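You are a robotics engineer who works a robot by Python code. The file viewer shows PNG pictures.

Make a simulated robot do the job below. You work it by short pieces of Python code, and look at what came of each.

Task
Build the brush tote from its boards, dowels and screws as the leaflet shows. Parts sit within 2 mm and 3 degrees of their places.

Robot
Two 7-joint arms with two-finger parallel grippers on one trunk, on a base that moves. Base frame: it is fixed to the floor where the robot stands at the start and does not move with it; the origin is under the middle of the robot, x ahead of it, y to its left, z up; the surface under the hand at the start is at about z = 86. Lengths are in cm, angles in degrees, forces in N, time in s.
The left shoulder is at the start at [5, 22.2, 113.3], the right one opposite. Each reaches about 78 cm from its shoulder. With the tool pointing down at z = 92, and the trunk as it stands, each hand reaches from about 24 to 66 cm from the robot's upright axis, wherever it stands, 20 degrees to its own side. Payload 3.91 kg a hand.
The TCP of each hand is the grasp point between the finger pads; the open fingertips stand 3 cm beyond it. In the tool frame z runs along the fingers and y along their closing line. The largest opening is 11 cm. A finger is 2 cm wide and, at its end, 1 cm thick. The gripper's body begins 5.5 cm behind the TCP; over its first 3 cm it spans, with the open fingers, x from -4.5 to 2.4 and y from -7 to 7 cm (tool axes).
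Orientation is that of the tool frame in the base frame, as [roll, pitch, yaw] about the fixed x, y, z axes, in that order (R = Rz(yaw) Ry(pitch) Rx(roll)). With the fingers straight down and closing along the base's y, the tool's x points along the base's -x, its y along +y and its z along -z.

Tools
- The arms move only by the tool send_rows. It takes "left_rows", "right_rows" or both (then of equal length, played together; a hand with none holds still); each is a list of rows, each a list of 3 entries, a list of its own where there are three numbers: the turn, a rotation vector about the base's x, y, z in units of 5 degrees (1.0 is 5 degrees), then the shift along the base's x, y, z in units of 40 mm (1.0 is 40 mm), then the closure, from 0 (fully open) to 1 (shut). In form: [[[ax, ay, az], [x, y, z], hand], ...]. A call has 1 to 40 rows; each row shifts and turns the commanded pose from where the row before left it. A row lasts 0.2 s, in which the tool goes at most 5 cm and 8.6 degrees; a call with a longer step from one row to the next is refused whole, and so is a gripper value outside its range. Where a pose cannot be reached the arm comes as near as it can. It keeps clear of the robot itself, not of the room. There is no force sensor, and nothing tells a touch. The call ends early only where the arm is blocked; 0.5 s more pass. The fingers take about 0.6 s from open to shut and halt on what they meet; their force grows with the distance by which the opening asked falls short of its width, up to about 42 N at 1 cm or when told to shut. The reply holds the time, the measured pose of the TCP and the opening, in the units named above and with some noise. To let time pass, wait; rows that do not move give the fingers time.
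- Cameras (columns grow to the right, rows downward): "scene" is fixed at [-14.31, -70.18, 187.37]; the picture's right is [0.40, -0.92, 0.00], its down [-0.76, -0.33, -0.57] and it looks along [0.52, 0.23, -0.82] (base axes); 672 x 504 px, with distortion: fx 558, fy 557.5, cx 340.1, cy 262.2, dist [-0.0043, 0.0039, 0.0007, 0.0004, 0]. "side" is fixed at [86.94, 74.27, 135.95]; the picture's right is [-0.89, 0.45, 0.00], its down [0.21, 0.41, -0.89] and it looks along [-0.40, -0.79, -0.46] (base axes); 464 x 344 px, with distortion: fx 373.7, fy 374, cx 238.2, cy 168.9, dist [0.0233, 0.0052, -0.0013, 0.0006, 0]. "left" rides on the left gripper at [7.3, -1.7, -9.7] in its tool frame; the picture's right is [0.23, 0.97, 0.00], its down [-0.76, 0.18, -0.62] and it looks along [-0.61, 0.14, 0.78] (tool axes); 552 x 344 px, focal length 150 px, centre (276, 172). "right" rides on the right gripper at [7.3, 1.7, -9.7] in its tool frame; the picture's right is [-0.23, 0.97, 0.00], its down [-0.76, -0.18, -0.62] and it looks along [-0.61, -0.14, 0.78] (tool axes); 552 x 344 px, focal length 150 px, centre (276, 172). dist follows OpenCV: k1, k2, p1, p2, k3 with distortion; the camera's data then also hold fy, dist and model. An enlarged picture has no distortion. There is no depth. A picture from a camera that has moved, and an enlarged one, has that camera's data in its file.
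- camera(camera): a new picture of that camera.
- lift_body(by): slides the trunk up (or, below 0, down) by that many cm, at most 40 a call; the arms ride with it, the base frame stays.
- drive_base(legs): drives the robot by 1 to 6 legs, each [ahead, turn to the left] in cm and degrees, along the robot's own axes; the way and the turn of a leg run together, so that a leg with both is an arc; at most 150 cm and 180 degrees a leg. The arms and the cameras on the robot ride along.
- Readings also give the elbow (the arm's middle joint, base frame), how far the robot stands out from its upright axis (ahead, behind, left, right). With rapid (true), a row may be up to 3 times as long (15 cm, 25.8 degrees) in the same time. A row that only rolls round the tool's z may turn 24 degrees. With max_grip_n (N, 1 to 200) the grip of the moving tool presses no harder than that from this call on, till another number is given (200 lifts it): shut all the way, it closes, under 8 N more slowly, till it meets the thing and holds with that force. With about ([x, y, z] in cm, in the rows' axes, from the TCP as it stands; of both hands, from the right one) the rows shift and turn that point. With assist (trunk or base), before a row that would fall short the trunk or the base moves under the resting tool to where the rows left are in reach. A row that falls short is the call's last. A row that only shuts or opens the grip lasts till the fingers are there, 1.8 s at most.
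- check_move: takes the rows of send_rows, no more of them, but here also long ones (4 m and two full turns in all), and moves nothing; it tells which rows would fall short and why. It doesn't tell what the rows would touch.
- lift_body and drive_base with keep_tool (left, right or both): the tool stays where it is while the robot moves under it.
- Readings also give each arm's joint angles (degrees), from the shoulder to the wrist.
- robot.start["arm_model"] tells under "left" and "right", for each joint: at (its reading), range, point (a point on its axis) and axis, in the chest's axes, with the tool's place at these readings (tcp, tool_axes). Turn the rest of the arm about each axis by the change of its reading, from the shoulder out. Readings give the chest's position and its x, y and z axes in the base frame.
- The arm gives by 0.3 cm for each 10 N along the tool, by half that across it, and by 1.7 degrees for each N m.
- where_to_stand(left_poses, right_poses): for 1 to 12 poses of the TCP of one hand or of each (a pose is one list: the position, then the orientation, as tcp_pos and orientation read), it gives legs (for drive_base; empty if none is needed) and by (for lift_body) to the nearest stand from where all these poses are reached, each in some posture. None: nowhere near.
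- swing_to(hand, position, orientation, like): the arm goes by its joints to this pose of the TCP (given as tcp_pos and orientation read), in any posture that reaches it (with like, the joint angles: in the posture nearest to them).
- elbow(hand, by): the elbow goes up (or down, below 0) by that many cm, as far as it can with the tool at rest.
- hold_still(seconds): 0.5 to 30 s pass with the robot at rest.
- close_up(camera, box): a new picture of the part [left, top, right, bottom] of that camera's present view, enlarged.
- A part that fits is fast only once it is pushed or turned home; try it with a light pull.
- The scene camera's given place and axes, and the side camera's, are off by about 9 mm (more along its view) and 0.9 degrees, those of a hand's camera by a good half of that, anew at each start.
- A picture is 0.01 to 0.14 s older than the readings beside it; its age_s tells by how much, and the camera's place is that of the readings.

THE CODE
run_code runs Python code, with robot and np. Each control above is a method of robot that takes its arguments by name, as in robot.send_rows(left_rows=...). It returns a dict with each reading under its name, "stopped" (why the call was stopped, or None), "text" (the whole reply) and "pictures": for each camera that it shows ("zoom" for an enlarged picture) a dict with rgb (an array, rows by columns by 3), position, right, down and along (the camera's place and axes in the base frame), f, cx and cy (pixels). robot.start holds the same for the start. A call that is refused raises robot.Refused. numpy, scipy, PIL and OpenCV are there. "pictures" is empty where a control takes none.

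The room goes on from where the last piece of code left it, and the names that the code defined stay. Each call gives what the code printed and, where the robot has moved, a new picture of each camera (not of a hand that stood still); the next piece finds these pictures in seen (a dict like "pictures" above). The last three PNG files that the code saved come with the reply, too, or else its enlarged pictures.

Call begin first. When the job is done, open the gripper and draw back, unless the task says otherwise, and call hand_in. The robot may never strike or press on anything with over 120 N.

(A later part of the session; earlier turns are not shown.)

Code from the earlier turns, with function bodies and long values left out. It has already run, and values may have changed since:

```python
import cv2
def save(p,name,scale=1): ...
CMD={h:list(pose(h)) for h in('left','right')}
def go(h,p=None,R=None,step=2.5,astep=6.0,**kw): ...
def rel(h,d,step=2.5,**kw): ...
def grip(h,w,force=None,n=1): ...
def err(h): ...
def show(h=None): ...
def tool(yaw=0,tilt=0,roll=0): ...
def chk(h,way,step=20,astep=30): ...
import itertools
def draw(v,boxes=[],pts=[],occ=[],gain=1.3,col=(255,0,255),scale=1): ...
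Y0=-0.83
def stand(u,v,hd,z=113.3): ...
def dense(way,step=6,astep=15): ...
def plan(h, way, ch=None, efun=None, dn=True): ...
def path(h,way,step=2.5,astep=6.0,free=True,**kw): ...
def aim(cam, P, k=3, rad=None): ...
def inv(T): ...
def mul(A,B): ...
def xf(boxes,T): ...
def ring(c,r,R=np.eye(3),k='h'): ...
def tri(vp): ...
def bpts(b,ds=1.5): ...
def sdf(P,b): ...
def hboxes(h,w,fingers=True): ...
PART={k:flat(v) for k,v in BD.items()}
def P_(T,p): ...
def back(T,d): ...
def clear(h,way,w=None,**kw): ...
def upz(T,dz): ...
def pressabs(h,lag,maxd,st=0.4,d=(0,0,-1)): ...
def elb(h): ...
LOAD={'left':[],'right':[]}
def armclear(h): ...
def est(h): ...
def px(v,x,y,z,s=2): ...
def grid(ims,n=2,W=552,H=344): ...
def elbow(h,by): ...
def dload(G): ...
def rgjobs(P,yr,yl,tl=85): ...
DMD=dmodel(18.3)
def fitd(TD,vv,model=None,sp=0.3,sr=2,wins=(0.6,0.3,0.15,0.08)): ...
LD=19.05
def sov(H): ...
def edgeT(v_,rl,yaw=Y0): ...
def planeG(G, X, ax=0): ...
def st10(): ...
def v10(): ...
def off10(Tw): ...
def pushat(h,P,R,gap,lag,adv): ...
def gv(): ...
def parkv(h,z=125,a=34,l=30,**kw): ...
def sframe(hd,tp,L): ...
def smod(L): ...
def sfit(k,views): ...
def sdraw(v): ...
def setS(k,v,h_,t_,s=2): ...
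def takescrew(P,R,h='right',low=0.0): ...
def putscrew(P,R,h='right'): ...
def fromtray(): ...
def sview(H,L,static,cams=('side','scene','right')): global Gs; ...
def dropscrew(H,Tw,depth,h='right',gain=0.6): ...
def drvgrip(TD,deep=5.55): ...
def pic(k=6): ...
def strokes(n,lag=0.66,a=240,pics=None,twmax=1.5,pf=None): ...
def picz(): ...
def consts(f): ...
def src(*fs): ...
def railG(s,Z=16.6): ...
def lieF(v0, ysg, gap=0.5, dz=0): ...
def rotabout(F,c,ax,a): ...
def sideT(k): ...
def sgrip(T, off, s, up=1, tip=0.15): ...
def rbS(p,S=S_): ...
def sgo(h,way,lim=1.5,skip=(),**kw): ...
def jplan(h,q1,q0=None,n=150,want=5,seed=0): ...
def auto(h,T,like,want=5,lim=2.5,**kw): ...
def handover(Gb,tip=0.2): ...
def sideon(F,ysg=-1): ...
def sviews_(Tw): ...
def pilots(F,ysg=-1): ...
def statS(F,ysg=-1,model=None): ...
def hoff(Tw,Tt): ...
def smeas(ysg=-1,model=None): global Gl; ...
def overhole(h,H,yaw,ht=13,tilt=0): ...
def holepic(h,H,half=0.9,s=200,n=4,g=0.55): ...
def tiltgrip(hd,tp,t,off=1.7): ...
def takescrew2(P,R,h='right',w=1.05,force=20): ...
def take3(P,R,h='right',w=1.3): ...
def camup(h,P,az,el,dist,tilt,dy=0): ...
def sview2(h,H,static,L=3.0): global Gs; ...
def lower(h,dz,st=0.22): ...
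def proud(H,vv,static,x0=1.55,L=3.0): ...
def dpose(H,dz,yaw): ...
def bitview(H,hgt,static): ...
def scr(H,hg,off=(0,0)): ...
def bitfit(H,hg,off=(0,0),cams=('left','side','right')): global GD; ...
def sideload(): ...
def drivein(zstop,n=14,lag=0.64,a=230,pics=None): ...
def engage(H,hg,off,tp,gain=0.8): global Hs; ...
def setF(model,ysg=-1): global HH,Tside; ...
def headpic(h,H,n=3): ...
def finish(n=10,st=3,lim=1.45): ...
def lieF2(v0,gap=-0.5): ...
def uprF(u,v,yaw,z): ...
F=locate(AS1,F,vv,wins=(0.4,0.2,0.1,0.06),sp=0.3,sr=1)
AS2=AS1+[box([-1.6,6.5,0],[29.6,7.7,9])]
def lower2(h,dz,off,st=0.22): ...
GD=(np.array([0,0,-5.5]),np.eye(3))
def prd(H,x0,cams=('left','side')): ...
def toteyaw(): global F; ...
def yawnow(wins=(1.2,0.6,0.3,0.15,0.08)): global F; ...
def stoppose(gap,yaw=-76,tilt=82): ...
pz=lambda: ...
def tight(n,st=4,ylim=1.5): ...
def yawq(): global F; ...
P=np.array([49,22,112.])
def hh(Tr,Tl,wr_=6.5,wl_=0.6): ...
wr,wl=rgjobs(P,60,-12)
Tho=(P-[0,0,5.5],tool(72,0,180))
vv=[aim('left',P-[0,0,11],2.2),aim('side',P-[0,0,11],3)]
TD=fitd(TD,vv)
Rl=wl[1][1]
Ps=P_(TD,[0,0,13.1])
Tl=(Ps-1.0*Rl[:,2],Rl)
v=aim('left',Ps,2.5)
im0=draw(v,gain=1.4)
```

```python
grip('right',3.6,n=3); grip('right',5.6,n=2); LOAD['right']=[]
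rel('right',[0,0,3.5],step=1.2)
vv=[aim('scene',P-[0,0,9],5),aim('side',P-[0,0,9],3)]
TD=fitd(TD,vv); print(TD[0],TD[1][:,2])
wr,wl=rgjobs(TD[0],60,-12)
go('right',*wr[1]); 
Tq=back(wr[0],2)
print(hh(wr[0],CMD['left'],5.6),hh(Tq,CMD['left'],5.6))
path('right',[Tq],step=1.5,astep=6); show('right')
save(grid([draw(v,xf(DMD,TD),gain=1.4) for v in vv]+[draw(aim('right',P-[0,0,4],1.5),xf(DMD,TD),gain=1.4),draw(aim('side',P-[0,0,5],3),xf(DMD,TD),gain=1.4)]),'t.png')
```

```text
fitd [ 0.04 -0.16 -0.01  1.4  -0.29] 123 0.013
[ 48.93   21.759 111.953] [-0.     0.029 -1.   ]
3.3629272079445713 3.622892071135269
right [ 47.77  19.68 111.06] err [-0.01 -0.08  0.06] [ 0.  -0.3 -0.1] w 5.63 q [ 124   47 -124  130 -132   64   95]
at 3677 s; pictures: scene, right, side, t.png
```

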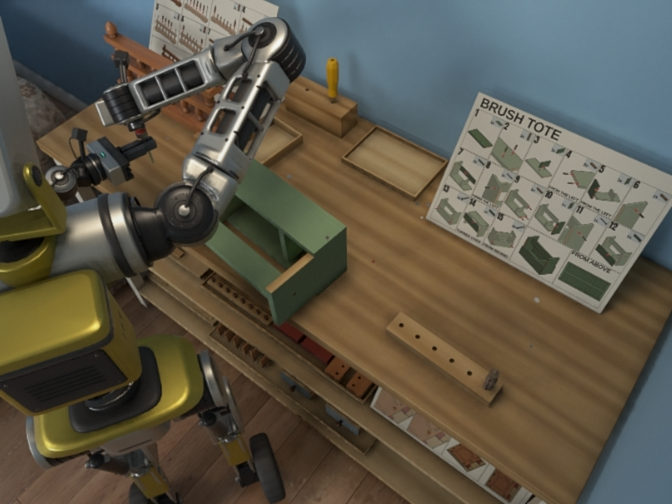

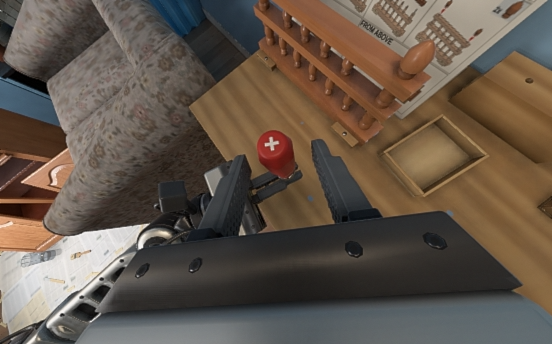

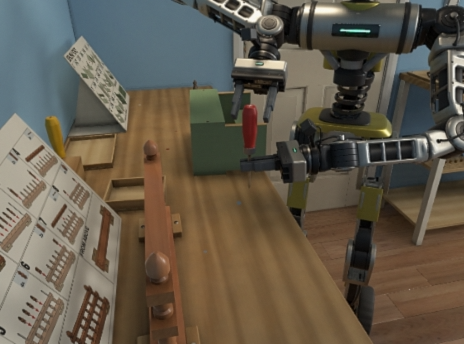

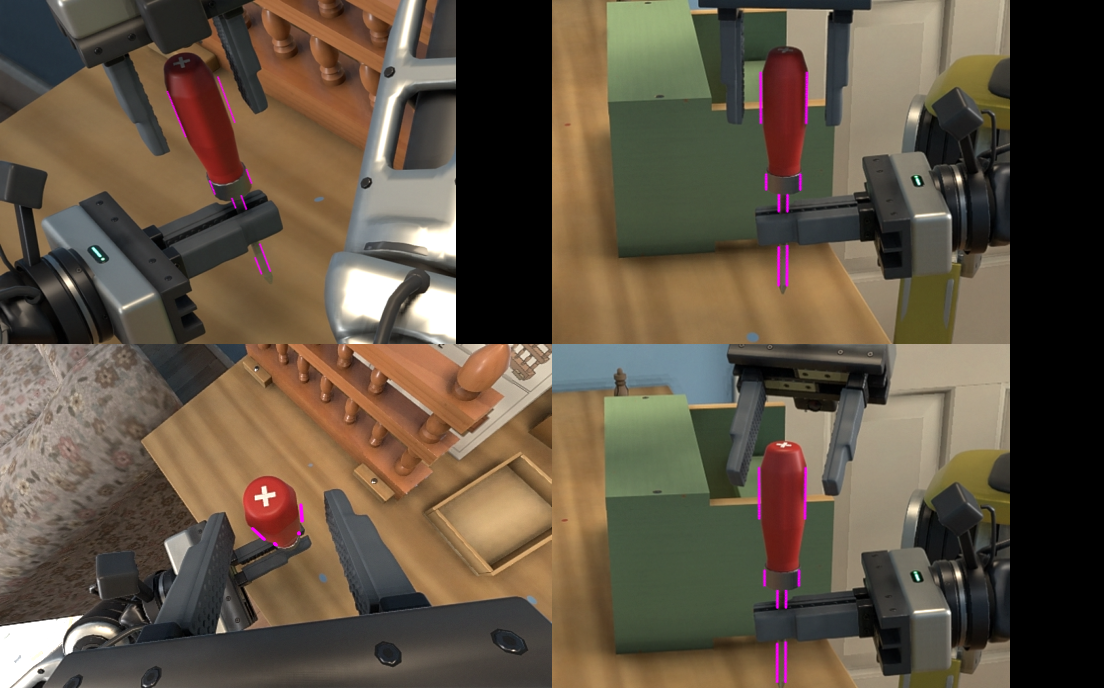

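```python
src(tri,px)
v1=aim('right',P,4); v2=aim('side',P,6)
def wc(v,Pp,r=40):
    q=v.proj(Pp)[0].astype(int); im=v.rgb.astype(int); m=(im.min(2)>0.55*im[q[1]-r:q[1]+r,q[0]-r:q[0]+r].min(2).max())
    M=np.zeros_like(m); M[q[1]-r:q[1]+r,q[0]-r:q[0]+r]=True; ys,xs=np.nonzero(m&M); return np.array([xs.mean(),ys.mean()]),q,len(xs)
print(wc(v1,P,34),wc(v2,P,14))
print(v1.proj(np.array([48.89,21.92,111.96])),v2.proj(np.array([48.89,21.92,111.96])))
save(grid([v1.rgb,v2.rgb]),'t.png')
import os; print(os.listdir('.'))
```

```text
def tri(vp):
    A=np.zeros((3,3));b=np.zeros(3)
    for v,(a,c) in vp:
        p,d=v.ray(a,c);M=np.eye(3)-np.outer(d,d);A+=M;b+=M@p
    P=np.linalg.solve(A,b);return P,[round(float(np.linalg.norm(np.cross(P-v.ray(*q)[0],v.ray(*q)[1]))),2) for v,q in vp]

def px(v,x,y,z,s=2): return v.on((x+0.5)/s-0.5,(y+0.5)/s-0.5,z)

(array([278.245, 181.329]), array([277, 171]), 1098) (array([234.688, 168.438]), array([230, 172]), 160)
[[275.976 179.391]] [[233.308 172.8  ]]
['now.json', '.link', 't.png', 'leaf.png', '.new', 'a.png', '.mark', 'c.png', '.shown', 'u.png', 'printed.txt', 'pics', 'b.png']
at 3677 s; pictures: t.png
```

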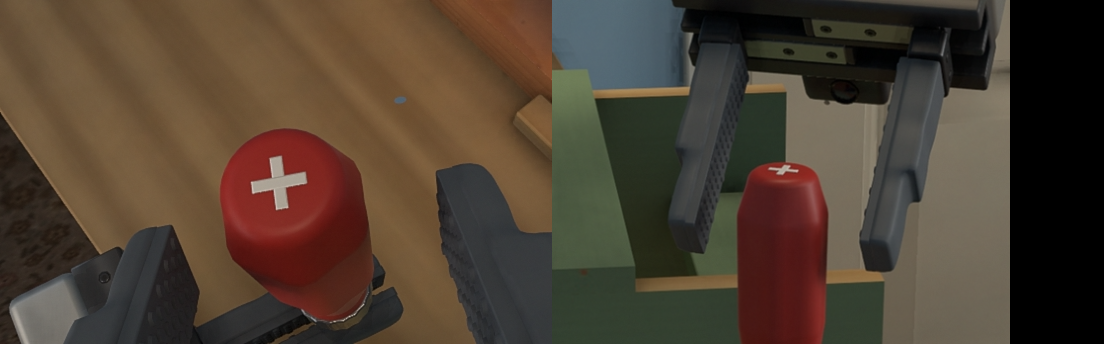

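```python
Pt,res=tri([(v1,(278.5,182.5)),(v2,(232,170))]); print(Pt,res)
Pt=np.array([48.88,21.88,112.0]); wr,wl_=rgjobs(Pt,60,-12)
go('right',*wr[0],step=0.8); show('right')
grip('right',3.8,n=3); grip('right',0,force=200,n=4); show('right'); show('left')
```

```text
[ 48.893  21.811 112.022] [0.01, 0.01]
right [ 48.48  21.2  109.8 ] err [-0.01 -0.02  0.05] [-0.1 -0.3 -0.3] w 5.63 q [ 121   46 -125  126 -134   62   95]
right [ 48.36  21.24 109.74] err [-0.14  0.03 -0.01] [-0.  -0.2 -0.2] w 2.71 q [ 121   46 -124  127 -134   62   95]
left [47.82 22.25 98.94] err [-0.05  0.05  0.  ] [ 0.3 -0.1  0. ] w 0.43 q [ 43   9 -64  78 -77  16 -62]
at 3680 s; pictures: scene, right, side
```

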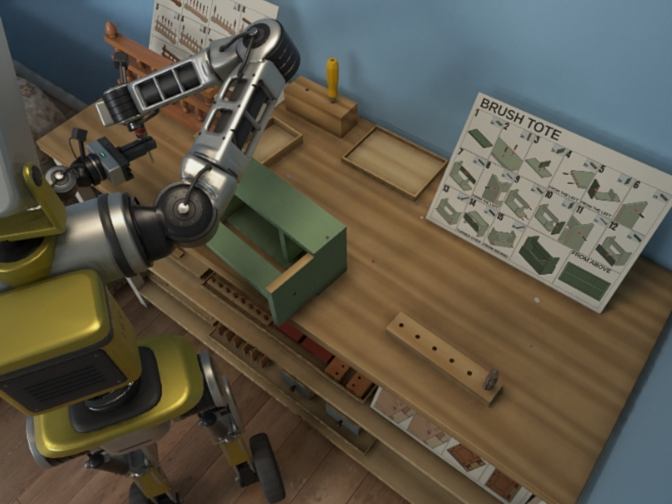

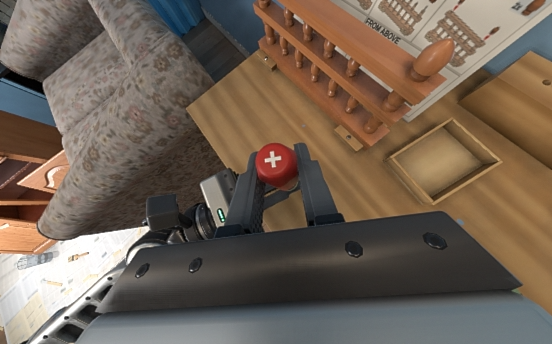

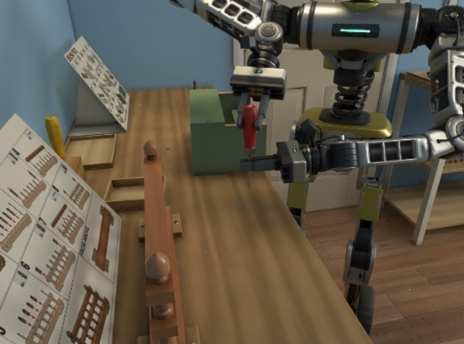

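```python
grip('left',1.2,n=3); grip('left',4,n=2)
go('left',*back(Tl,7),step=1.5); show('left')
TD=(Pt.copy(),tool(60,0,180))
vv=[aim('left',Pt-[0,0,12],2.0),aim('side',Pt-[0,0,11],3),aim('scene',Pt-[0,0,13],5)]
TD=fitd(TD,vv,model=DMD[1:]); print(TD[0],TD[1][:,2])
GD=mul(inv(est('right')),TD); LOAD['right']=dload(GD); print(GD)
save(grid([draw(v,xf(DMD,TD),gain=1.4) for v in vv]),'t.png')
```

```text
left [40.9  23.78 99.45] err [-0.1   0.12 -0.09] [ 0.2 -0.1 -0.1] w 4.04 q [ 41  23 -64  93 -78  15 -57]
fitd [-0.01  0.16 -0.   -0.08 -0.01] 262 0.014
[ 48.873  22.035 111.999] [ 0.    -0.001 -1.   ]
(array([ 2.317, -0.075, -0.672]), array([[ 0.642,  0.001, -0.767],
       [-0.004,  1.   , -0.003],
       [ 0.767,  0.005,  0.642]]))
at 3683 s; pictures: scene, left, side, t.png
```

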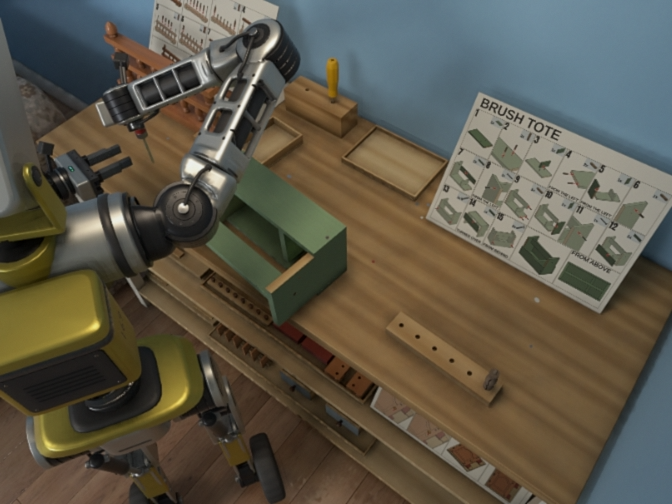

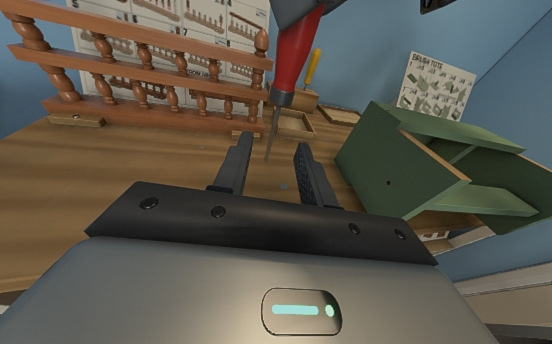

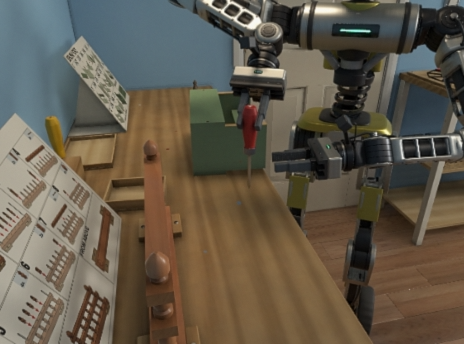

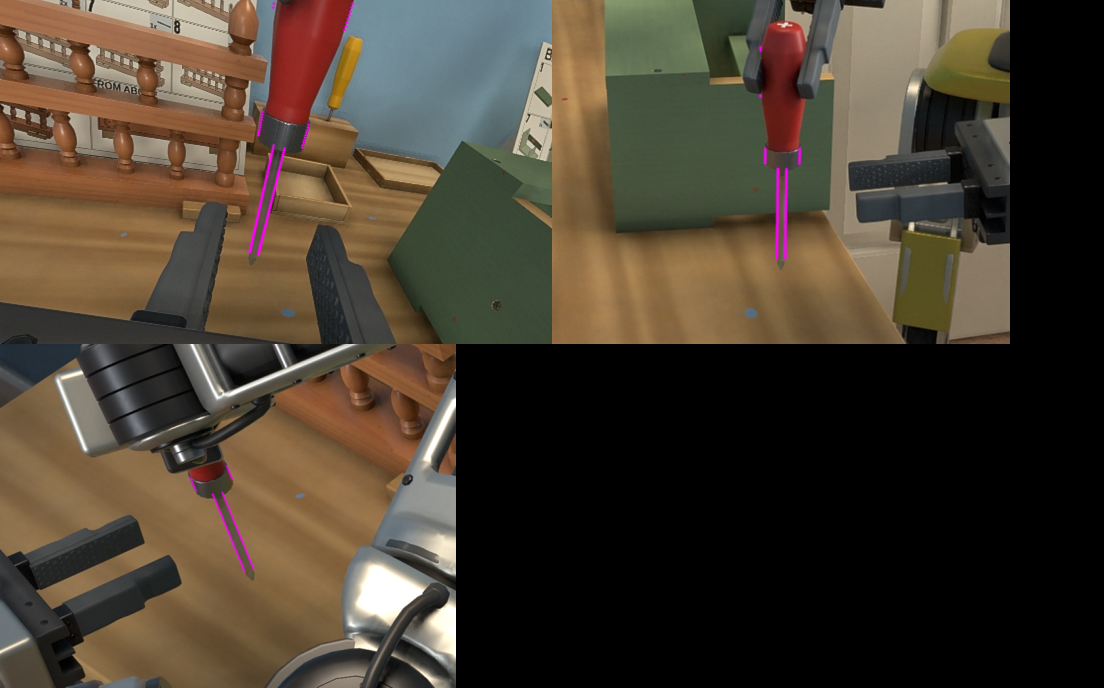

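```python
HB=np.array([91.2,9.1,92.75])
def dhand(tip,yaw): return mul((np.array(tip,float)+[0,0,LD],tool(yaw,0,180)),inv(GD))
way=[dhand([50,20,102],58),dhand([62,12,103],35),dhand([80,9,100],12),dhand(HB+[0,0,3],10)]
print(chk('right',way)); print(clear('right',[CMD['right']]+way,load=LOAD['right'],lim=4))
print(plan('right',[CMD['right']]+way+[dhand(HB+[0,0,-6.3],10)]))
```

```text
every row is in reach
near right {'block': 2.2, 'other': 3.5, 'wall': 2.6}
2.230000000000004
(16.7, array([  60.,   46.,  -55.,  127., -146.,   90.,   61.]), array([ 57., -13., 112.]))
at 3683 s; pictures: scene, side
```

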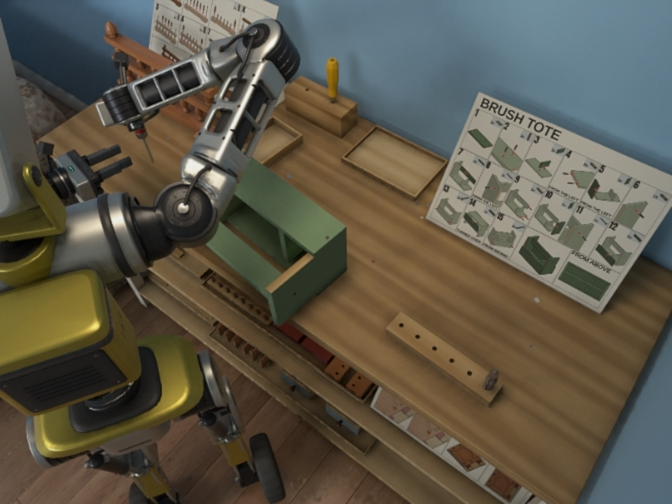

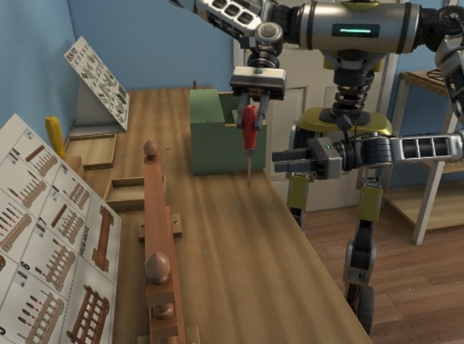

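```python
go('left',*back(CMD['left'],3))
path('right',way[:2]); show('right'); print(elb('right'),armclear('right'))
path('right',way[2:3]); show('right'); print(elb('right'),armclear('right'))
TL=(np.array([52,17,107.]),tool(-14,84,180)); print(chk('left',[TL]),clear('left',[CMD['left'],TL]))
```

```text
right [ 61.23  11.38 119.95] err [-0.02  0.    0.09] [-0.  -0.1 -0.1] w 2.71 q [ 138   66 -123  123 -117   79   80]
[ 57.346 -24.243 131.45 ] (np.float64(17.6), 'base')
right [ 79.04   8.59 116.95] err [-0.02 -0.13  0.11] [ 0.2 -0.1  0. ] w 2.71 q [ 126   64 -124   92 -124   73   77]
[ 58.202 -22.557 129.1  ] (np.float64(17.6), 'base')
every row is in reach 9.416653219135968
at 3688 s; pictures: scene, right, left, side
```

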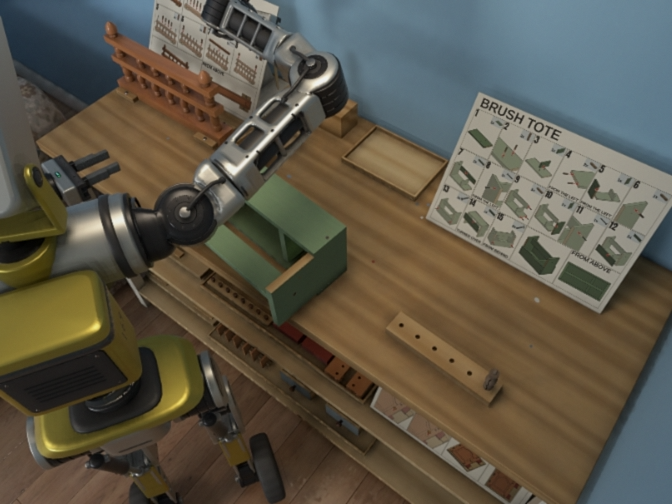

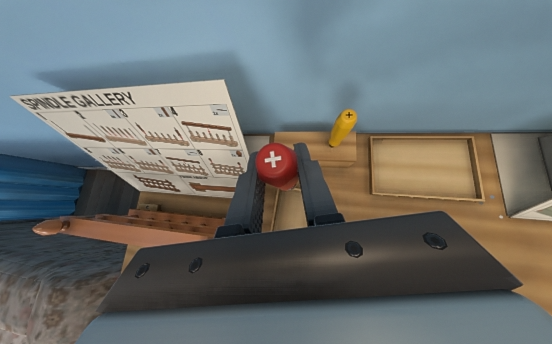

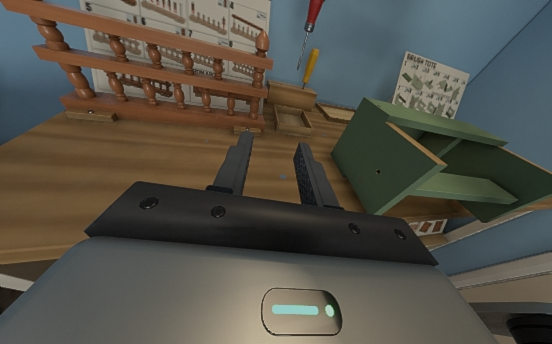

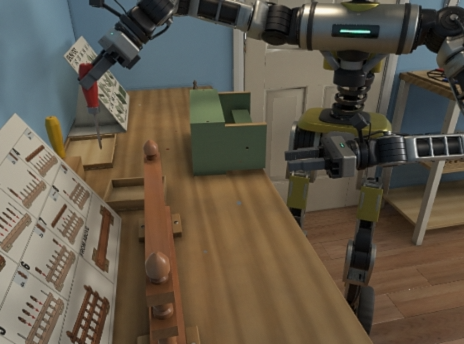

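```python
sgo('left',[TL],lim=3)
go('right',*dhand(HB+[0,0,3],10),step=2); show('right')
elbow('right',-9)
vv=[aim('left',HB+[0,0,3],6),aim('scene',HB+[0,0,3],6),aim('side',HB+[0,0,5],6),aim('right',HB,4)]
TD=mul(est('right'),GD)
save(grid([draw(v,xf(DMD,TD)+[ring(HB,0.52,k='e')],gain=1.4) for v in vv]),'t.png')
```

```text
left [ 52.09  16.93 106.99] err [ 0.08 -0.06 -0.01] [-0.1 -0.2  0.2] w 4.04 q [  52    2  -65   82 -117   19  -15]
right [ 90.18   8.82 112.49] err [-0.08 -0.04 -0.1 ] [0.2 0.  0. ] w 2.71 q [ 110   56 -121   59 -117   55   64]
elbow [ 59.2 -15.9 118.2] [  76.   55.  -56.   59. -146.   70.   49.] (np.float64(11.5), 'base')
at 3694 s; pictures: scene, right, left, side, t.png
```

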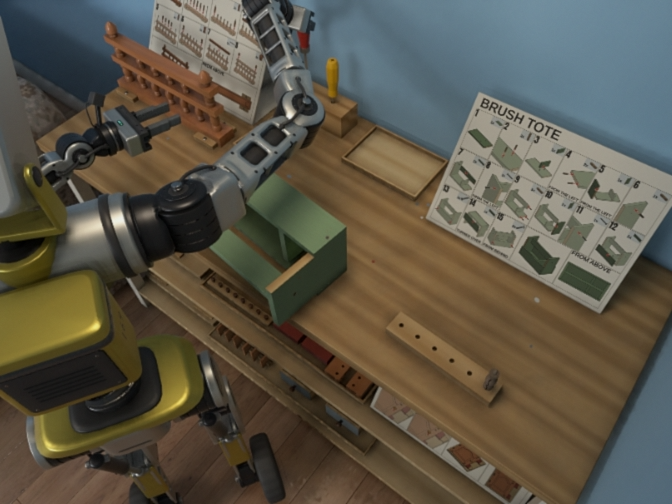

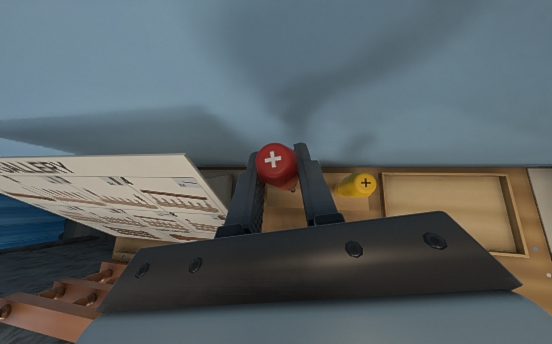

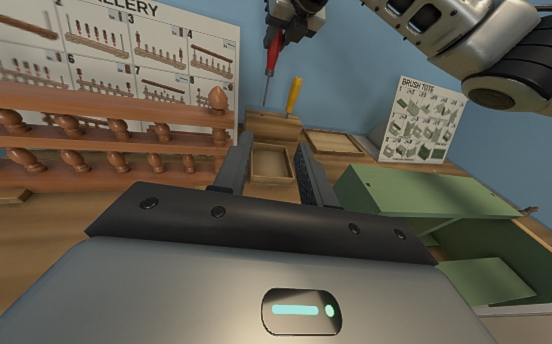

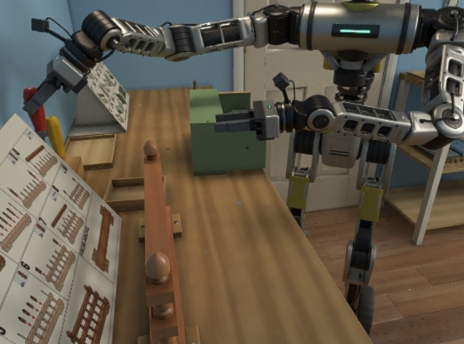

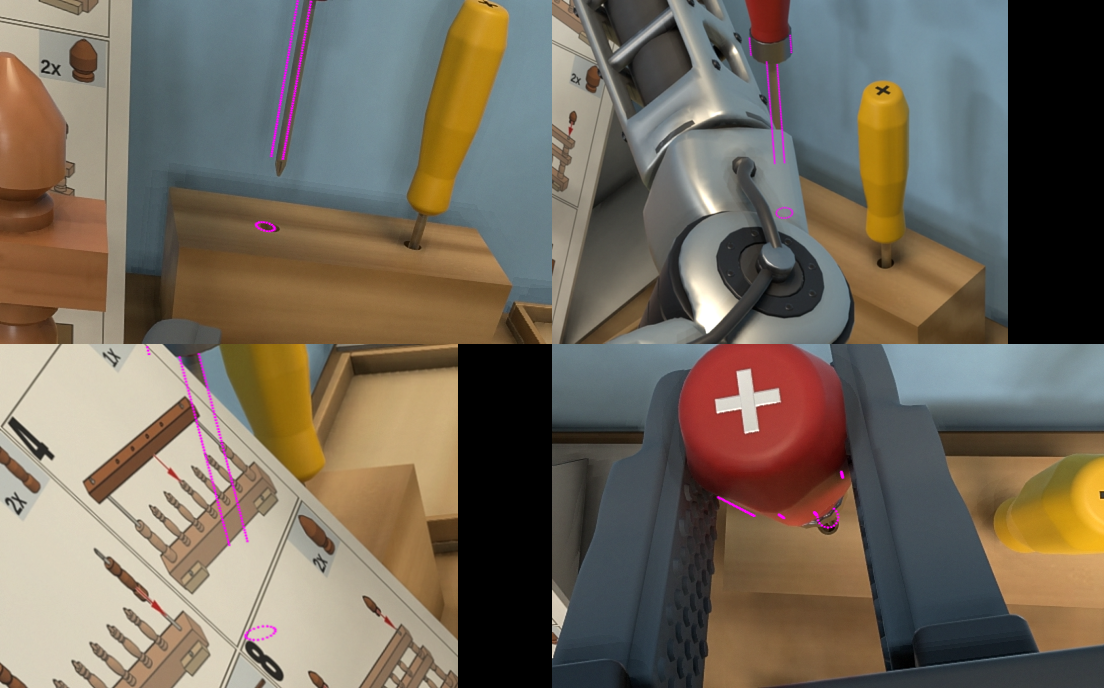

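```python
go('right',*dhand(HB+[-0.1,0,1.0],10),step=0.8); show('right')
TD=mul(est('right'),GD); tp=P_(TD,[0,0,LD])
vl=aim('left',HB,6); vr=aim('right',HB,6)
def crop(v,Pp,s=5,r=(55,34)):
    q=v.proj(Pp)[0].astype(int); im=(v.rgb*1.5).clip(0,255).astype(np.uint8)[q[1]-r[1]:q[1]+r[1],q[0]-r[0]:q[0]+r[0]]
    im=cv2.resize(im,None,fx=s,fy=s,interpolation=cv2.INTER_CUBIC)
    for X,c in ((HB,(255,0,255)),(tp,(0,255,255))):
        p=((v.proj(X)[0]-q+r+0.5)*s).astype(int); cv2.circle(im,tuple(int(a) for a in p),3,c,-1)
    print(v.cam,q-r); return im
save(grid([crop(vl,HB),crop(vr,HB)]),'t.png'); print(tp)
```

```text
right [ 90.3    8.87 110.66] err [0.09 0.01 0.04] [ 0.1 -0.  -0. ] w 2.71 q [  74   55  -56   59 -146   68   51]
left [222 137]
right [223 139]
[91.222  9.143 93.806]
at 3695 s; pictures: scene, right, side, t.png
```

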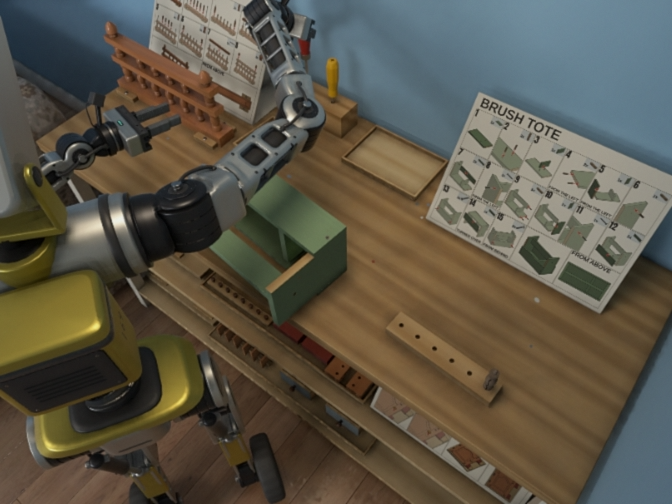

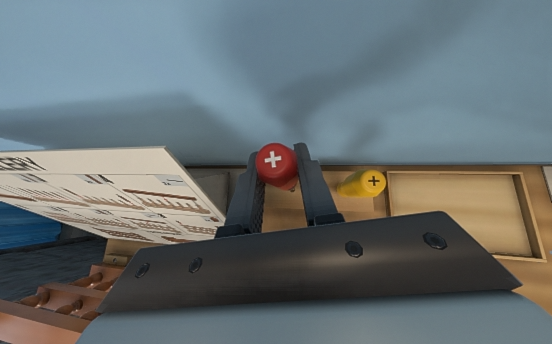

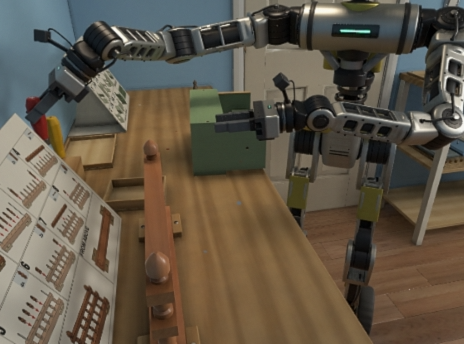

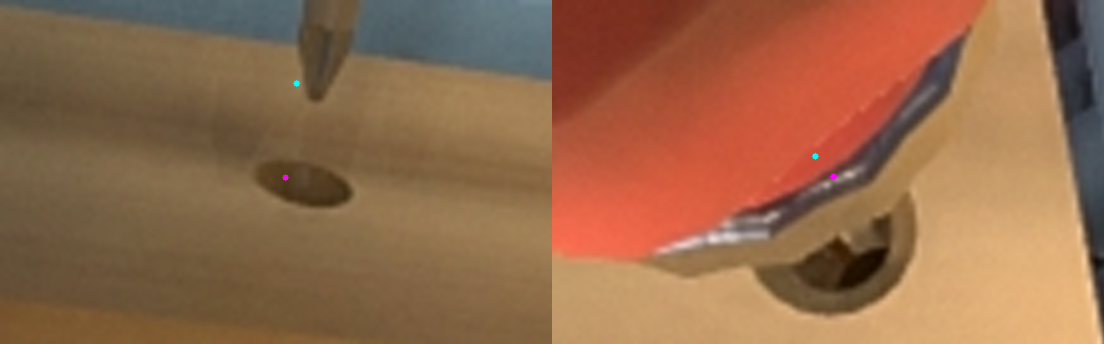

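```python
log=pressabs('right',0.3,2.4,st=0.4); show('right')
TD=mul(est('right'),GD); tp=P_(TD,[0,0,LD]); print(tp)
vl=aim('left',HB,6); vr=aim('right',HB,6)
save(grid([crop(vl,HB),crop(vr,HB),draw(vl,gain=1.4)]),'t.png')
```

```text
(adv,lag) 0.30,0.10 0.56,0.14 0.89,0.07 1.22,0.07 1.26,0.36
right [ 90.21   8.9  109.4 ] err [-0.    0.04  0.36] [ 0.1 -0.2 -0. ] w 2.71 q [  72   55  -56   60 -146   67   52]
[91.218  9.194 92.562]
left [221 136]
right [222 138]
at 3698 s; pictures: scene, right, side, t.png
```

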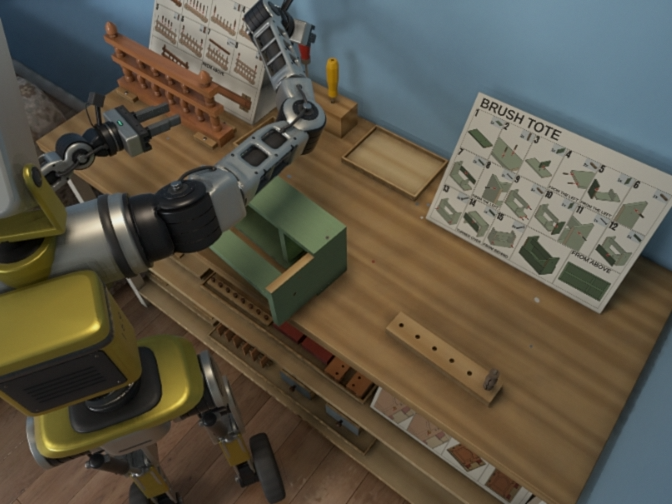

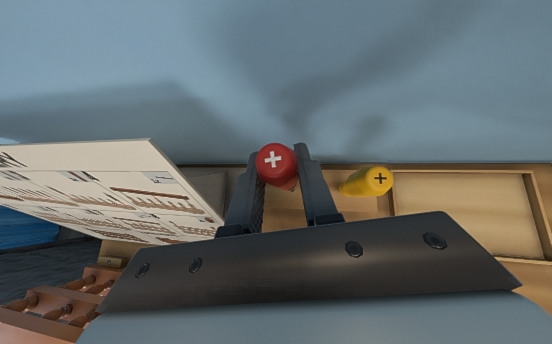

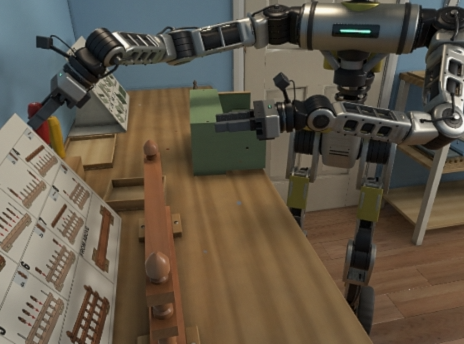

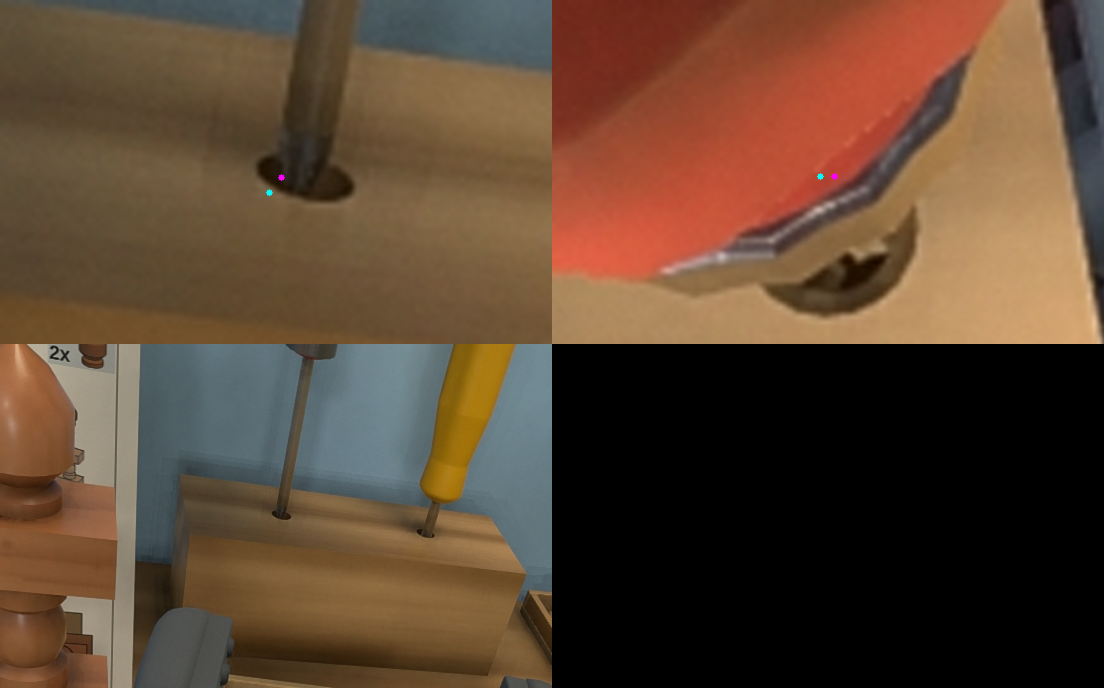

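```python
for d in ([-0.15,0,0],[-0.12,0,0]):
    rel('right',d,step=0.2,free=False,tol=3,check=False); e=err('right'); print(d,e[0].round(2),e[1].round(1))
    if e[0][2]<0.15: break
TD=mul(est('right'),GD); tp=P_(TD,[0,0,LD]); print(tp)
vl=aim('left',HB,6); vr=aim('right',HB,6)
save(grid([crop(vl,HB),crop(vr,HB)]),'t.png')
```

```text
[-0.15, 0, 0] [0.1  0.07 0.42] [ 0.2 -0.4  0.1]
[-0.12, 0, 0] [-0.07  0.   -0.07] [-0.2  0.2 -0. ]
[90.789  9.079 92.146]
left [223 138]
right [223 137]
at 3700 s; pictures: scene, right, side, t.png
```

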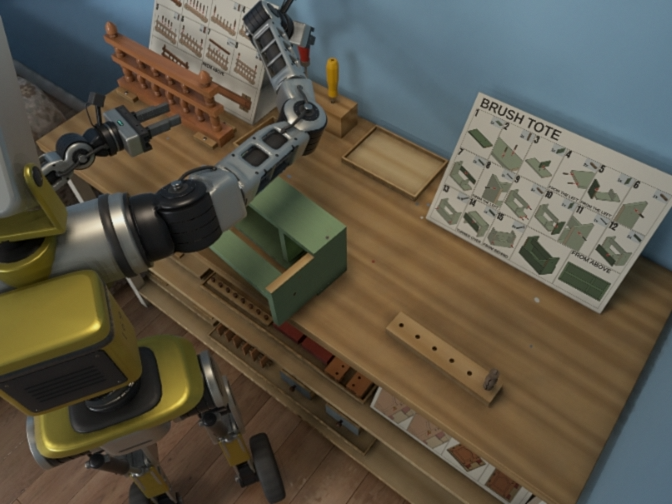

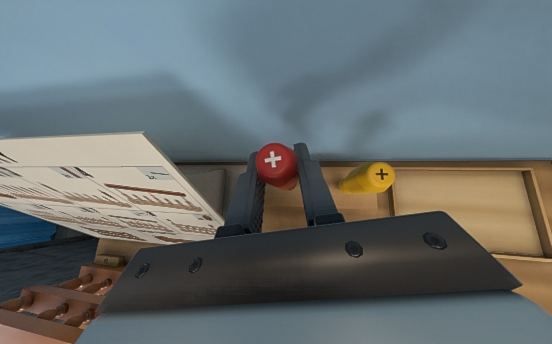

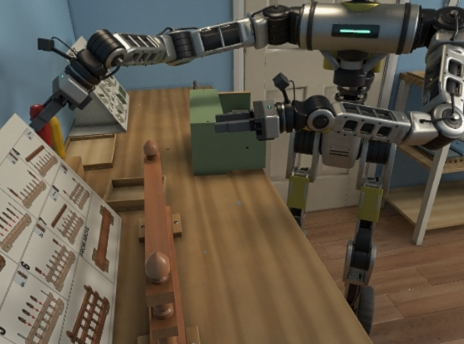

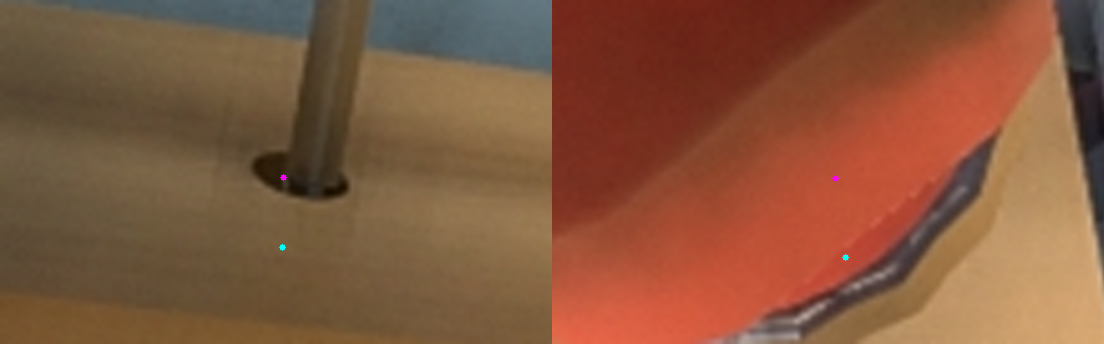

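```python
rel('right',[0.08,0.1,0],step=0.2,free=False)
print(clear('right',[CMD['right'],upz(CMD['right'],-6)],lim=4))
log=pressabs('right',0.25,6.3,st=0.5); show('right'); print(elb('right'),armclear('right'))
TD=mul(est('right'),GD); tp=P_(TD,[0,0,LD]); print(tp,TD[0])
vl=aim('left',HB+[0,0,4],4)
save(grid([draw(vl,gain=1.4),draw(aim('side',HB+[0,0,10],4),gain=1.4)]),'t.png')
```

```text
near right {'wall': 2.8, 'leaf2': 2.7, 'yel': 2.3, 'leaf2b': 3.2}
2.332868198527782
 (adv,lag) 0.25,0.10 0.45,0.15 0.63,0.17 0.82,0.16 1.10,0.07 1.29,0.16 1.55,0.09 1.77,0.13 2.01,0.11 2.26,0.10 2.52,0.09 2.83,0.04 3.14,0.04 3.66,-0.17 3.99,-0.00 4.30,0.04 4.57,0.08 4.86,0.06 5.04,0.17 5.25,0.14 5.50,0.10 5.68,0.17 5.78,0.25
right [ 89.89   9.04 103.45] err [-0.13  0.08  0.25] [-0.1  0.1 -0.1] w 2.71 q [  66   54  -58   58 -148   61   57]
[ 58.473 -16.71  115.14 ] (np.float64(7.8), 'rack')
[90.867  9.254 86.532] [ 90.88    9.261 105.582]
at 3712 s; pictures: scene, right, side, t.png
```

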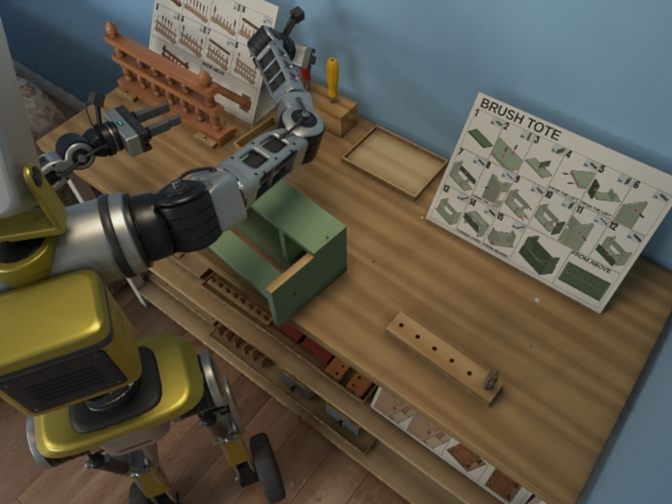

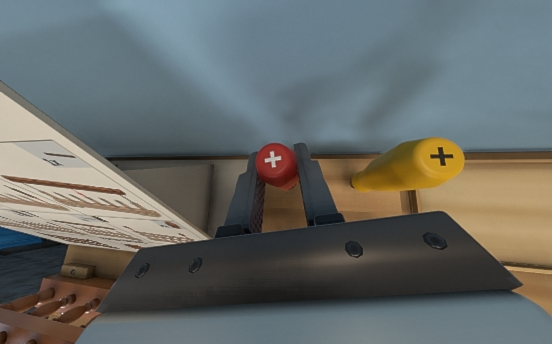

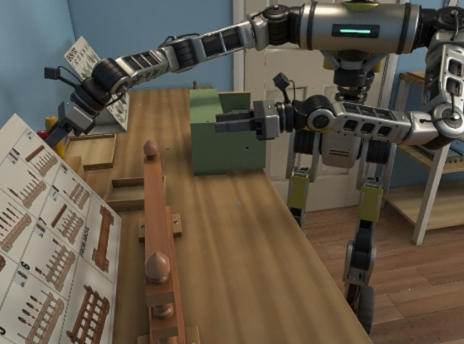

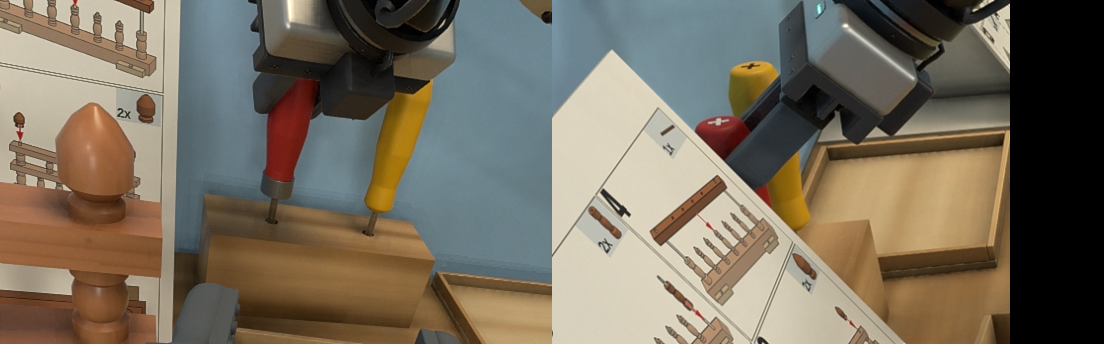

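```python
rel('right',[0,0,0.15],step=0.2,free=False,check=False)
grip('right',3.0,n=3); grip('right',3.8,n=2); grip('right',5.2,n=2); LOAD['right']=[]
go('right',*back(CMD['right'],3),step=1,free=False); go('right',*back(CMD['right'],7),step=2); show('right')
PART['drv']=dload((np.array([91.0,9.2,105.5]),tool(10,0,180)))
save(grid([draw(aim('left',HB+[0,0,4],4),gain=1.4),draw(aim('right',HB+[0,-3,6],2),gain=1.4)]),'t.png')
```

```text
right [ 82.35   7.59 109.73] err [-0.08 -0.06 -0.03] [-0.1  0.  -0. ] w 5.21 q [  66   65  -55   86 -146   79   65]
at 3718 s; pictures: scene, right, side, t.png
```

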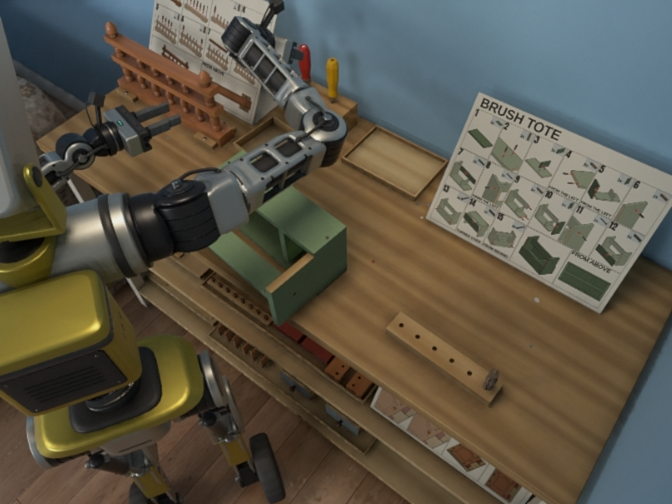

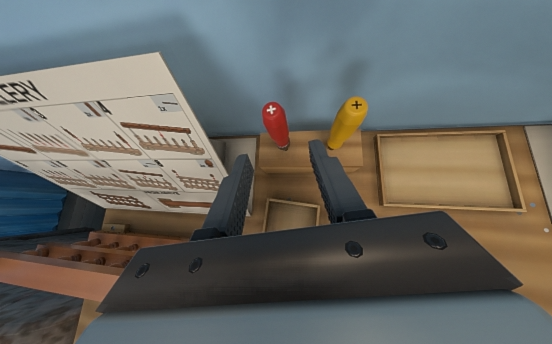

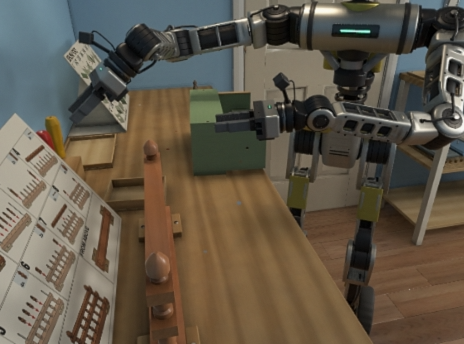

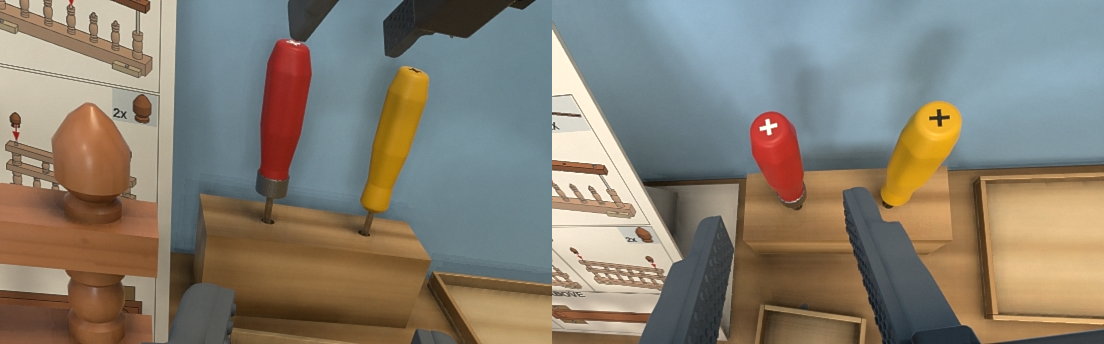

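```python
elbow('right',8)
sgo('left',[(np.array([38,24,112.]),tool(5,75,180))],lim=3)
sgo('right',[(np.array([66,6,118.]),tool(18,45,180)),(np.array([54,8,122.]),tool(40,20,180))],lim=3)
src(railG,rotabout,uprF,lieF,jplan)
print([ (np.round(b[0],2).tolist(),np.round(b[1],2).tolist()) for b in AS2])
```

```text
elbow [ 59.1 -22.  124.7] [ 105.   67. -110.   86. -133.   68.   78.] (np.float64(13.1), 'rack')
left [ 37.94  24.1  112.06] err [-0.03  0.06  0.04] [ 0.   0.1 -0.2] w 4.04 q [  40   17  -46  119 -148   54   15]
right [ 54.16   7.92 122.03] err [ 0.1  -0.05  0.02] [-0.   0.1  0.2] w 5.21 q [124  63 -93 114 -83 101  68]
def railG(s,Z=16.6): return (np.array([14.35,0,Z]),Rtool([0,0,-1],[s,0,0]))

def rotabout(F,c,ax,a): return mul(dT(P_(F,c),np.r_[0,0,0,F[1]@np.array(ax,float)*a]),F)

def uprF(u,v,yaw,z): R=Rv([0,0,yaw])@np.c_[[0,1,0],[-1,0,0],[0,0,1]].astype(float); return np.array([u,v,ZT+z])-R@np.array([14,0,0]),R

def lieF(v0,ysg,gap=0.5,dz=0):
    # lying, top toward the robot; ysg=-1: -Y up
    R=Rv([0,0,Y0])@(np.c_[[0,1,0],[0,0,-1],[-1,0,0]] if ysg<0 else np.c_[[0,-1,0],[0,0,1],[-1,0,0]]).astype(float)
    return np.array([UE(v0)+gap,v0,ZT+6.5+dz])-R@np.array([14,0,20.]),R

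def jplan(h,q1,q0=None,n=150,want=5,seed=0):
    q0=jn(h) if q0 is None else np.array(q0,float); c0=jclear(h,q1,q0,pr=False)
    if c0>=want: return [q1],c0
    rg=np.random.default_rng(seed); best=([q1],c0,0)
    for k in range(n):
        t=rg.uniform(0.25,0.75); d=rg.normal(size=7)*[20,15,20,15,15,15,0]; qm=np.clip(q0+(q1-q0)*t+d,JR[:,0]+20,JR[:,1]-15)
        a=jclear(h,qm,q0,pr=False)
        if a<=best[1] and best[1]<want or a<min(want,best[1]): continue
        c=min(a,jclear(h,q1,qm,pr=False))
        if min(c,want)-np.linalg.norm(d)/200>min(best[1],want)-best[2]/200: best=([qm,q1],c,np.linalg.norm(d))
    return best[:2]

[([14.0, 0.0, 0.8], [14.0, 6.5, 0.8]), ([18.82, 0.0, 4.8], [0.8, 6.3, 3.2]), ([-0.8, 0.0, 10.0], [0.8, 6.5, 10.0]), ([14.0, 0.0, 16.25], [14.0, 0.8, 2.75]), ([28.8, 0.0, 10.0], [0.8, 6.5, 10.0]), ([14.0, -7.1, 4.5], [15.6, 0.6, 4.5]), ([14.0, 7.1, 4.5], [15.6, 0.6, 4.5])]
at 3725 s; pictures: scene, right, left, side
```

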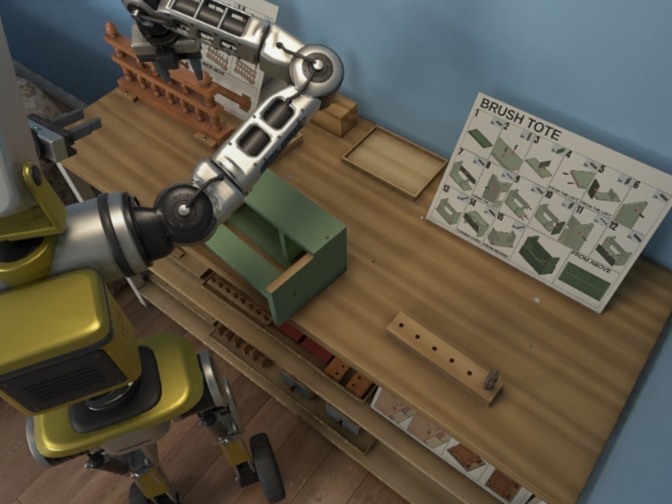

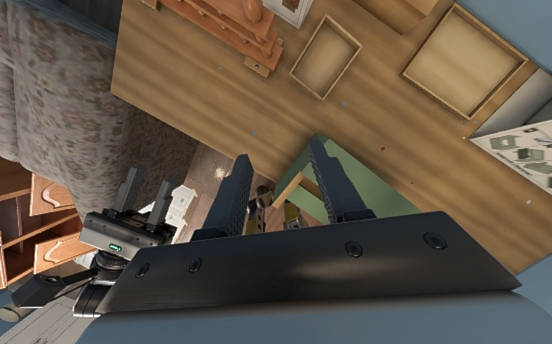

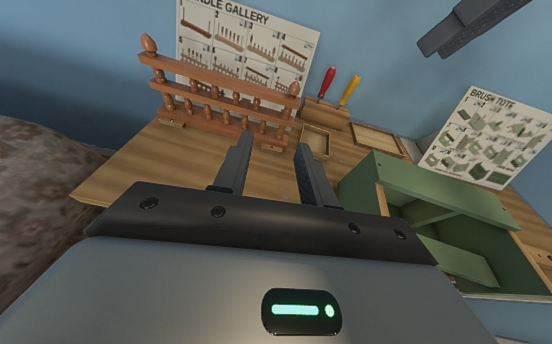

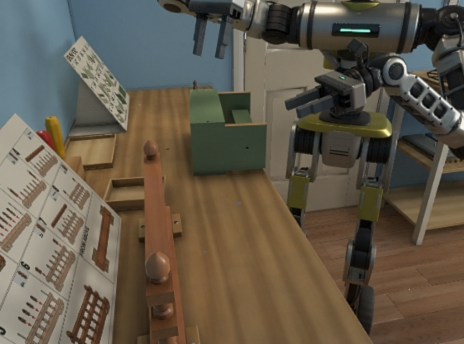

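```python
Gr=railG(1); Tg=mul(F,Gr); print(Tg)
def toteway(F,amax=70,u=53,v=-15):
    Fs=[rotabout(F,[14,-7.7,0],[-1,0,0],a) for a in np.arange(0,amax+1,10)]
    Fs.append(upz(Fs[-1],2.0)); Fs.append(uprF(u,v,Y0+180,2.5)); Fs.append(uprF(u,v,Y0+180,0)); return Fs
Fs=toteway(F); print([np.round(mul(f,Gr)[0],1).tolist() for f in Fs]); print(Fs[-1][1].round(2),Fs[-4][1].round(2))
wy=[back(Tg,9)]+[mul(f,Gr) for f in Fs]+[upz(mul(Fs[-1],Gr),10)]
res=[]
for s in itertools.product((-16,-13,-10),(-8,-3,2,7),(5,15,25),(118,122,126)):
    m=plan('right',wy,stand(*s)); res.append((m[0],s,m[1]))
res.sort(key=lambda x:-x[0])
for r in res[:10]: print(r)
```

```text
(array([ 40.312, -12.935,  93.72 ]), array([[-0.124,  0.   ,  0.992],
       [-0.992,  0.   , -0.124],
       [ 0.   , -1.   ,  0.   ]]))
[[40.3, -12.9, 93.7], [41.9, -13.1, 96.5], [43.9, -13.4, 98.9], [46.3, -13.7, 101.0], [49.1, -14.0, 102.6], [52.0, -14.4, 103.7], [55.2, -14.8, 104.2], [58.3, -15.2, 104.3], [58.3, -15.2, 106.3], [53.0, -15.3, 105.1], [53.0, -15.3, 102.6]]
[[-0.01  1.    0.  ]
 [-1.   -0.01  0.  ]
 [ 0.    0.    1.  ]] [[-0.12  0.93 -0.34]
 [-0.99 -0.12  0.04]
 [ 0.    0.34  0.94]]
(28.3, (-10, -3, 15, 126), array([-14.,  21., -41., 110., -86., -67.,   6.]))
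(28.1, (-13, -8, 25, 126), array([-12.,  18., -37., 107., -85., -72.,   4.]))
(27.9, (-13, -3, 15, 126), array([-10.,  21., -40., 107., -82., -65.,   5.]))
(27.9, (-13, 2, 15, 126), array([-20.,  21., -26., 111., -86., -53.,   8.]))
(27.7, (-16, -8, 25, 126), array([ -8.,  19., -36., 104., -81., -70.,   4.]))
(27.7, (-10, 7, 5, 126), array([-22.,  20., -24., 112., -90., -42.,  11.]))
(27.6, (-10, -8, 15, 126), array([ -1.,  21., -56., 104., -80., -79.,   4.]))
(27.5, (-10, 2, 5, 126), array([-15.,  19., -35., 109., -88., -51.,   6.]))
(27.1, (-13, -3, 25, 126), array([-22.,  18., -26., 112., -88., -63.,   7.]))
(27.0, (-10, -3, 5, 126), array([ -7.,  18., -48., 105., -85., -62.,   4.]))
at 3725 s; pictures: none, as the robot has not moved
```

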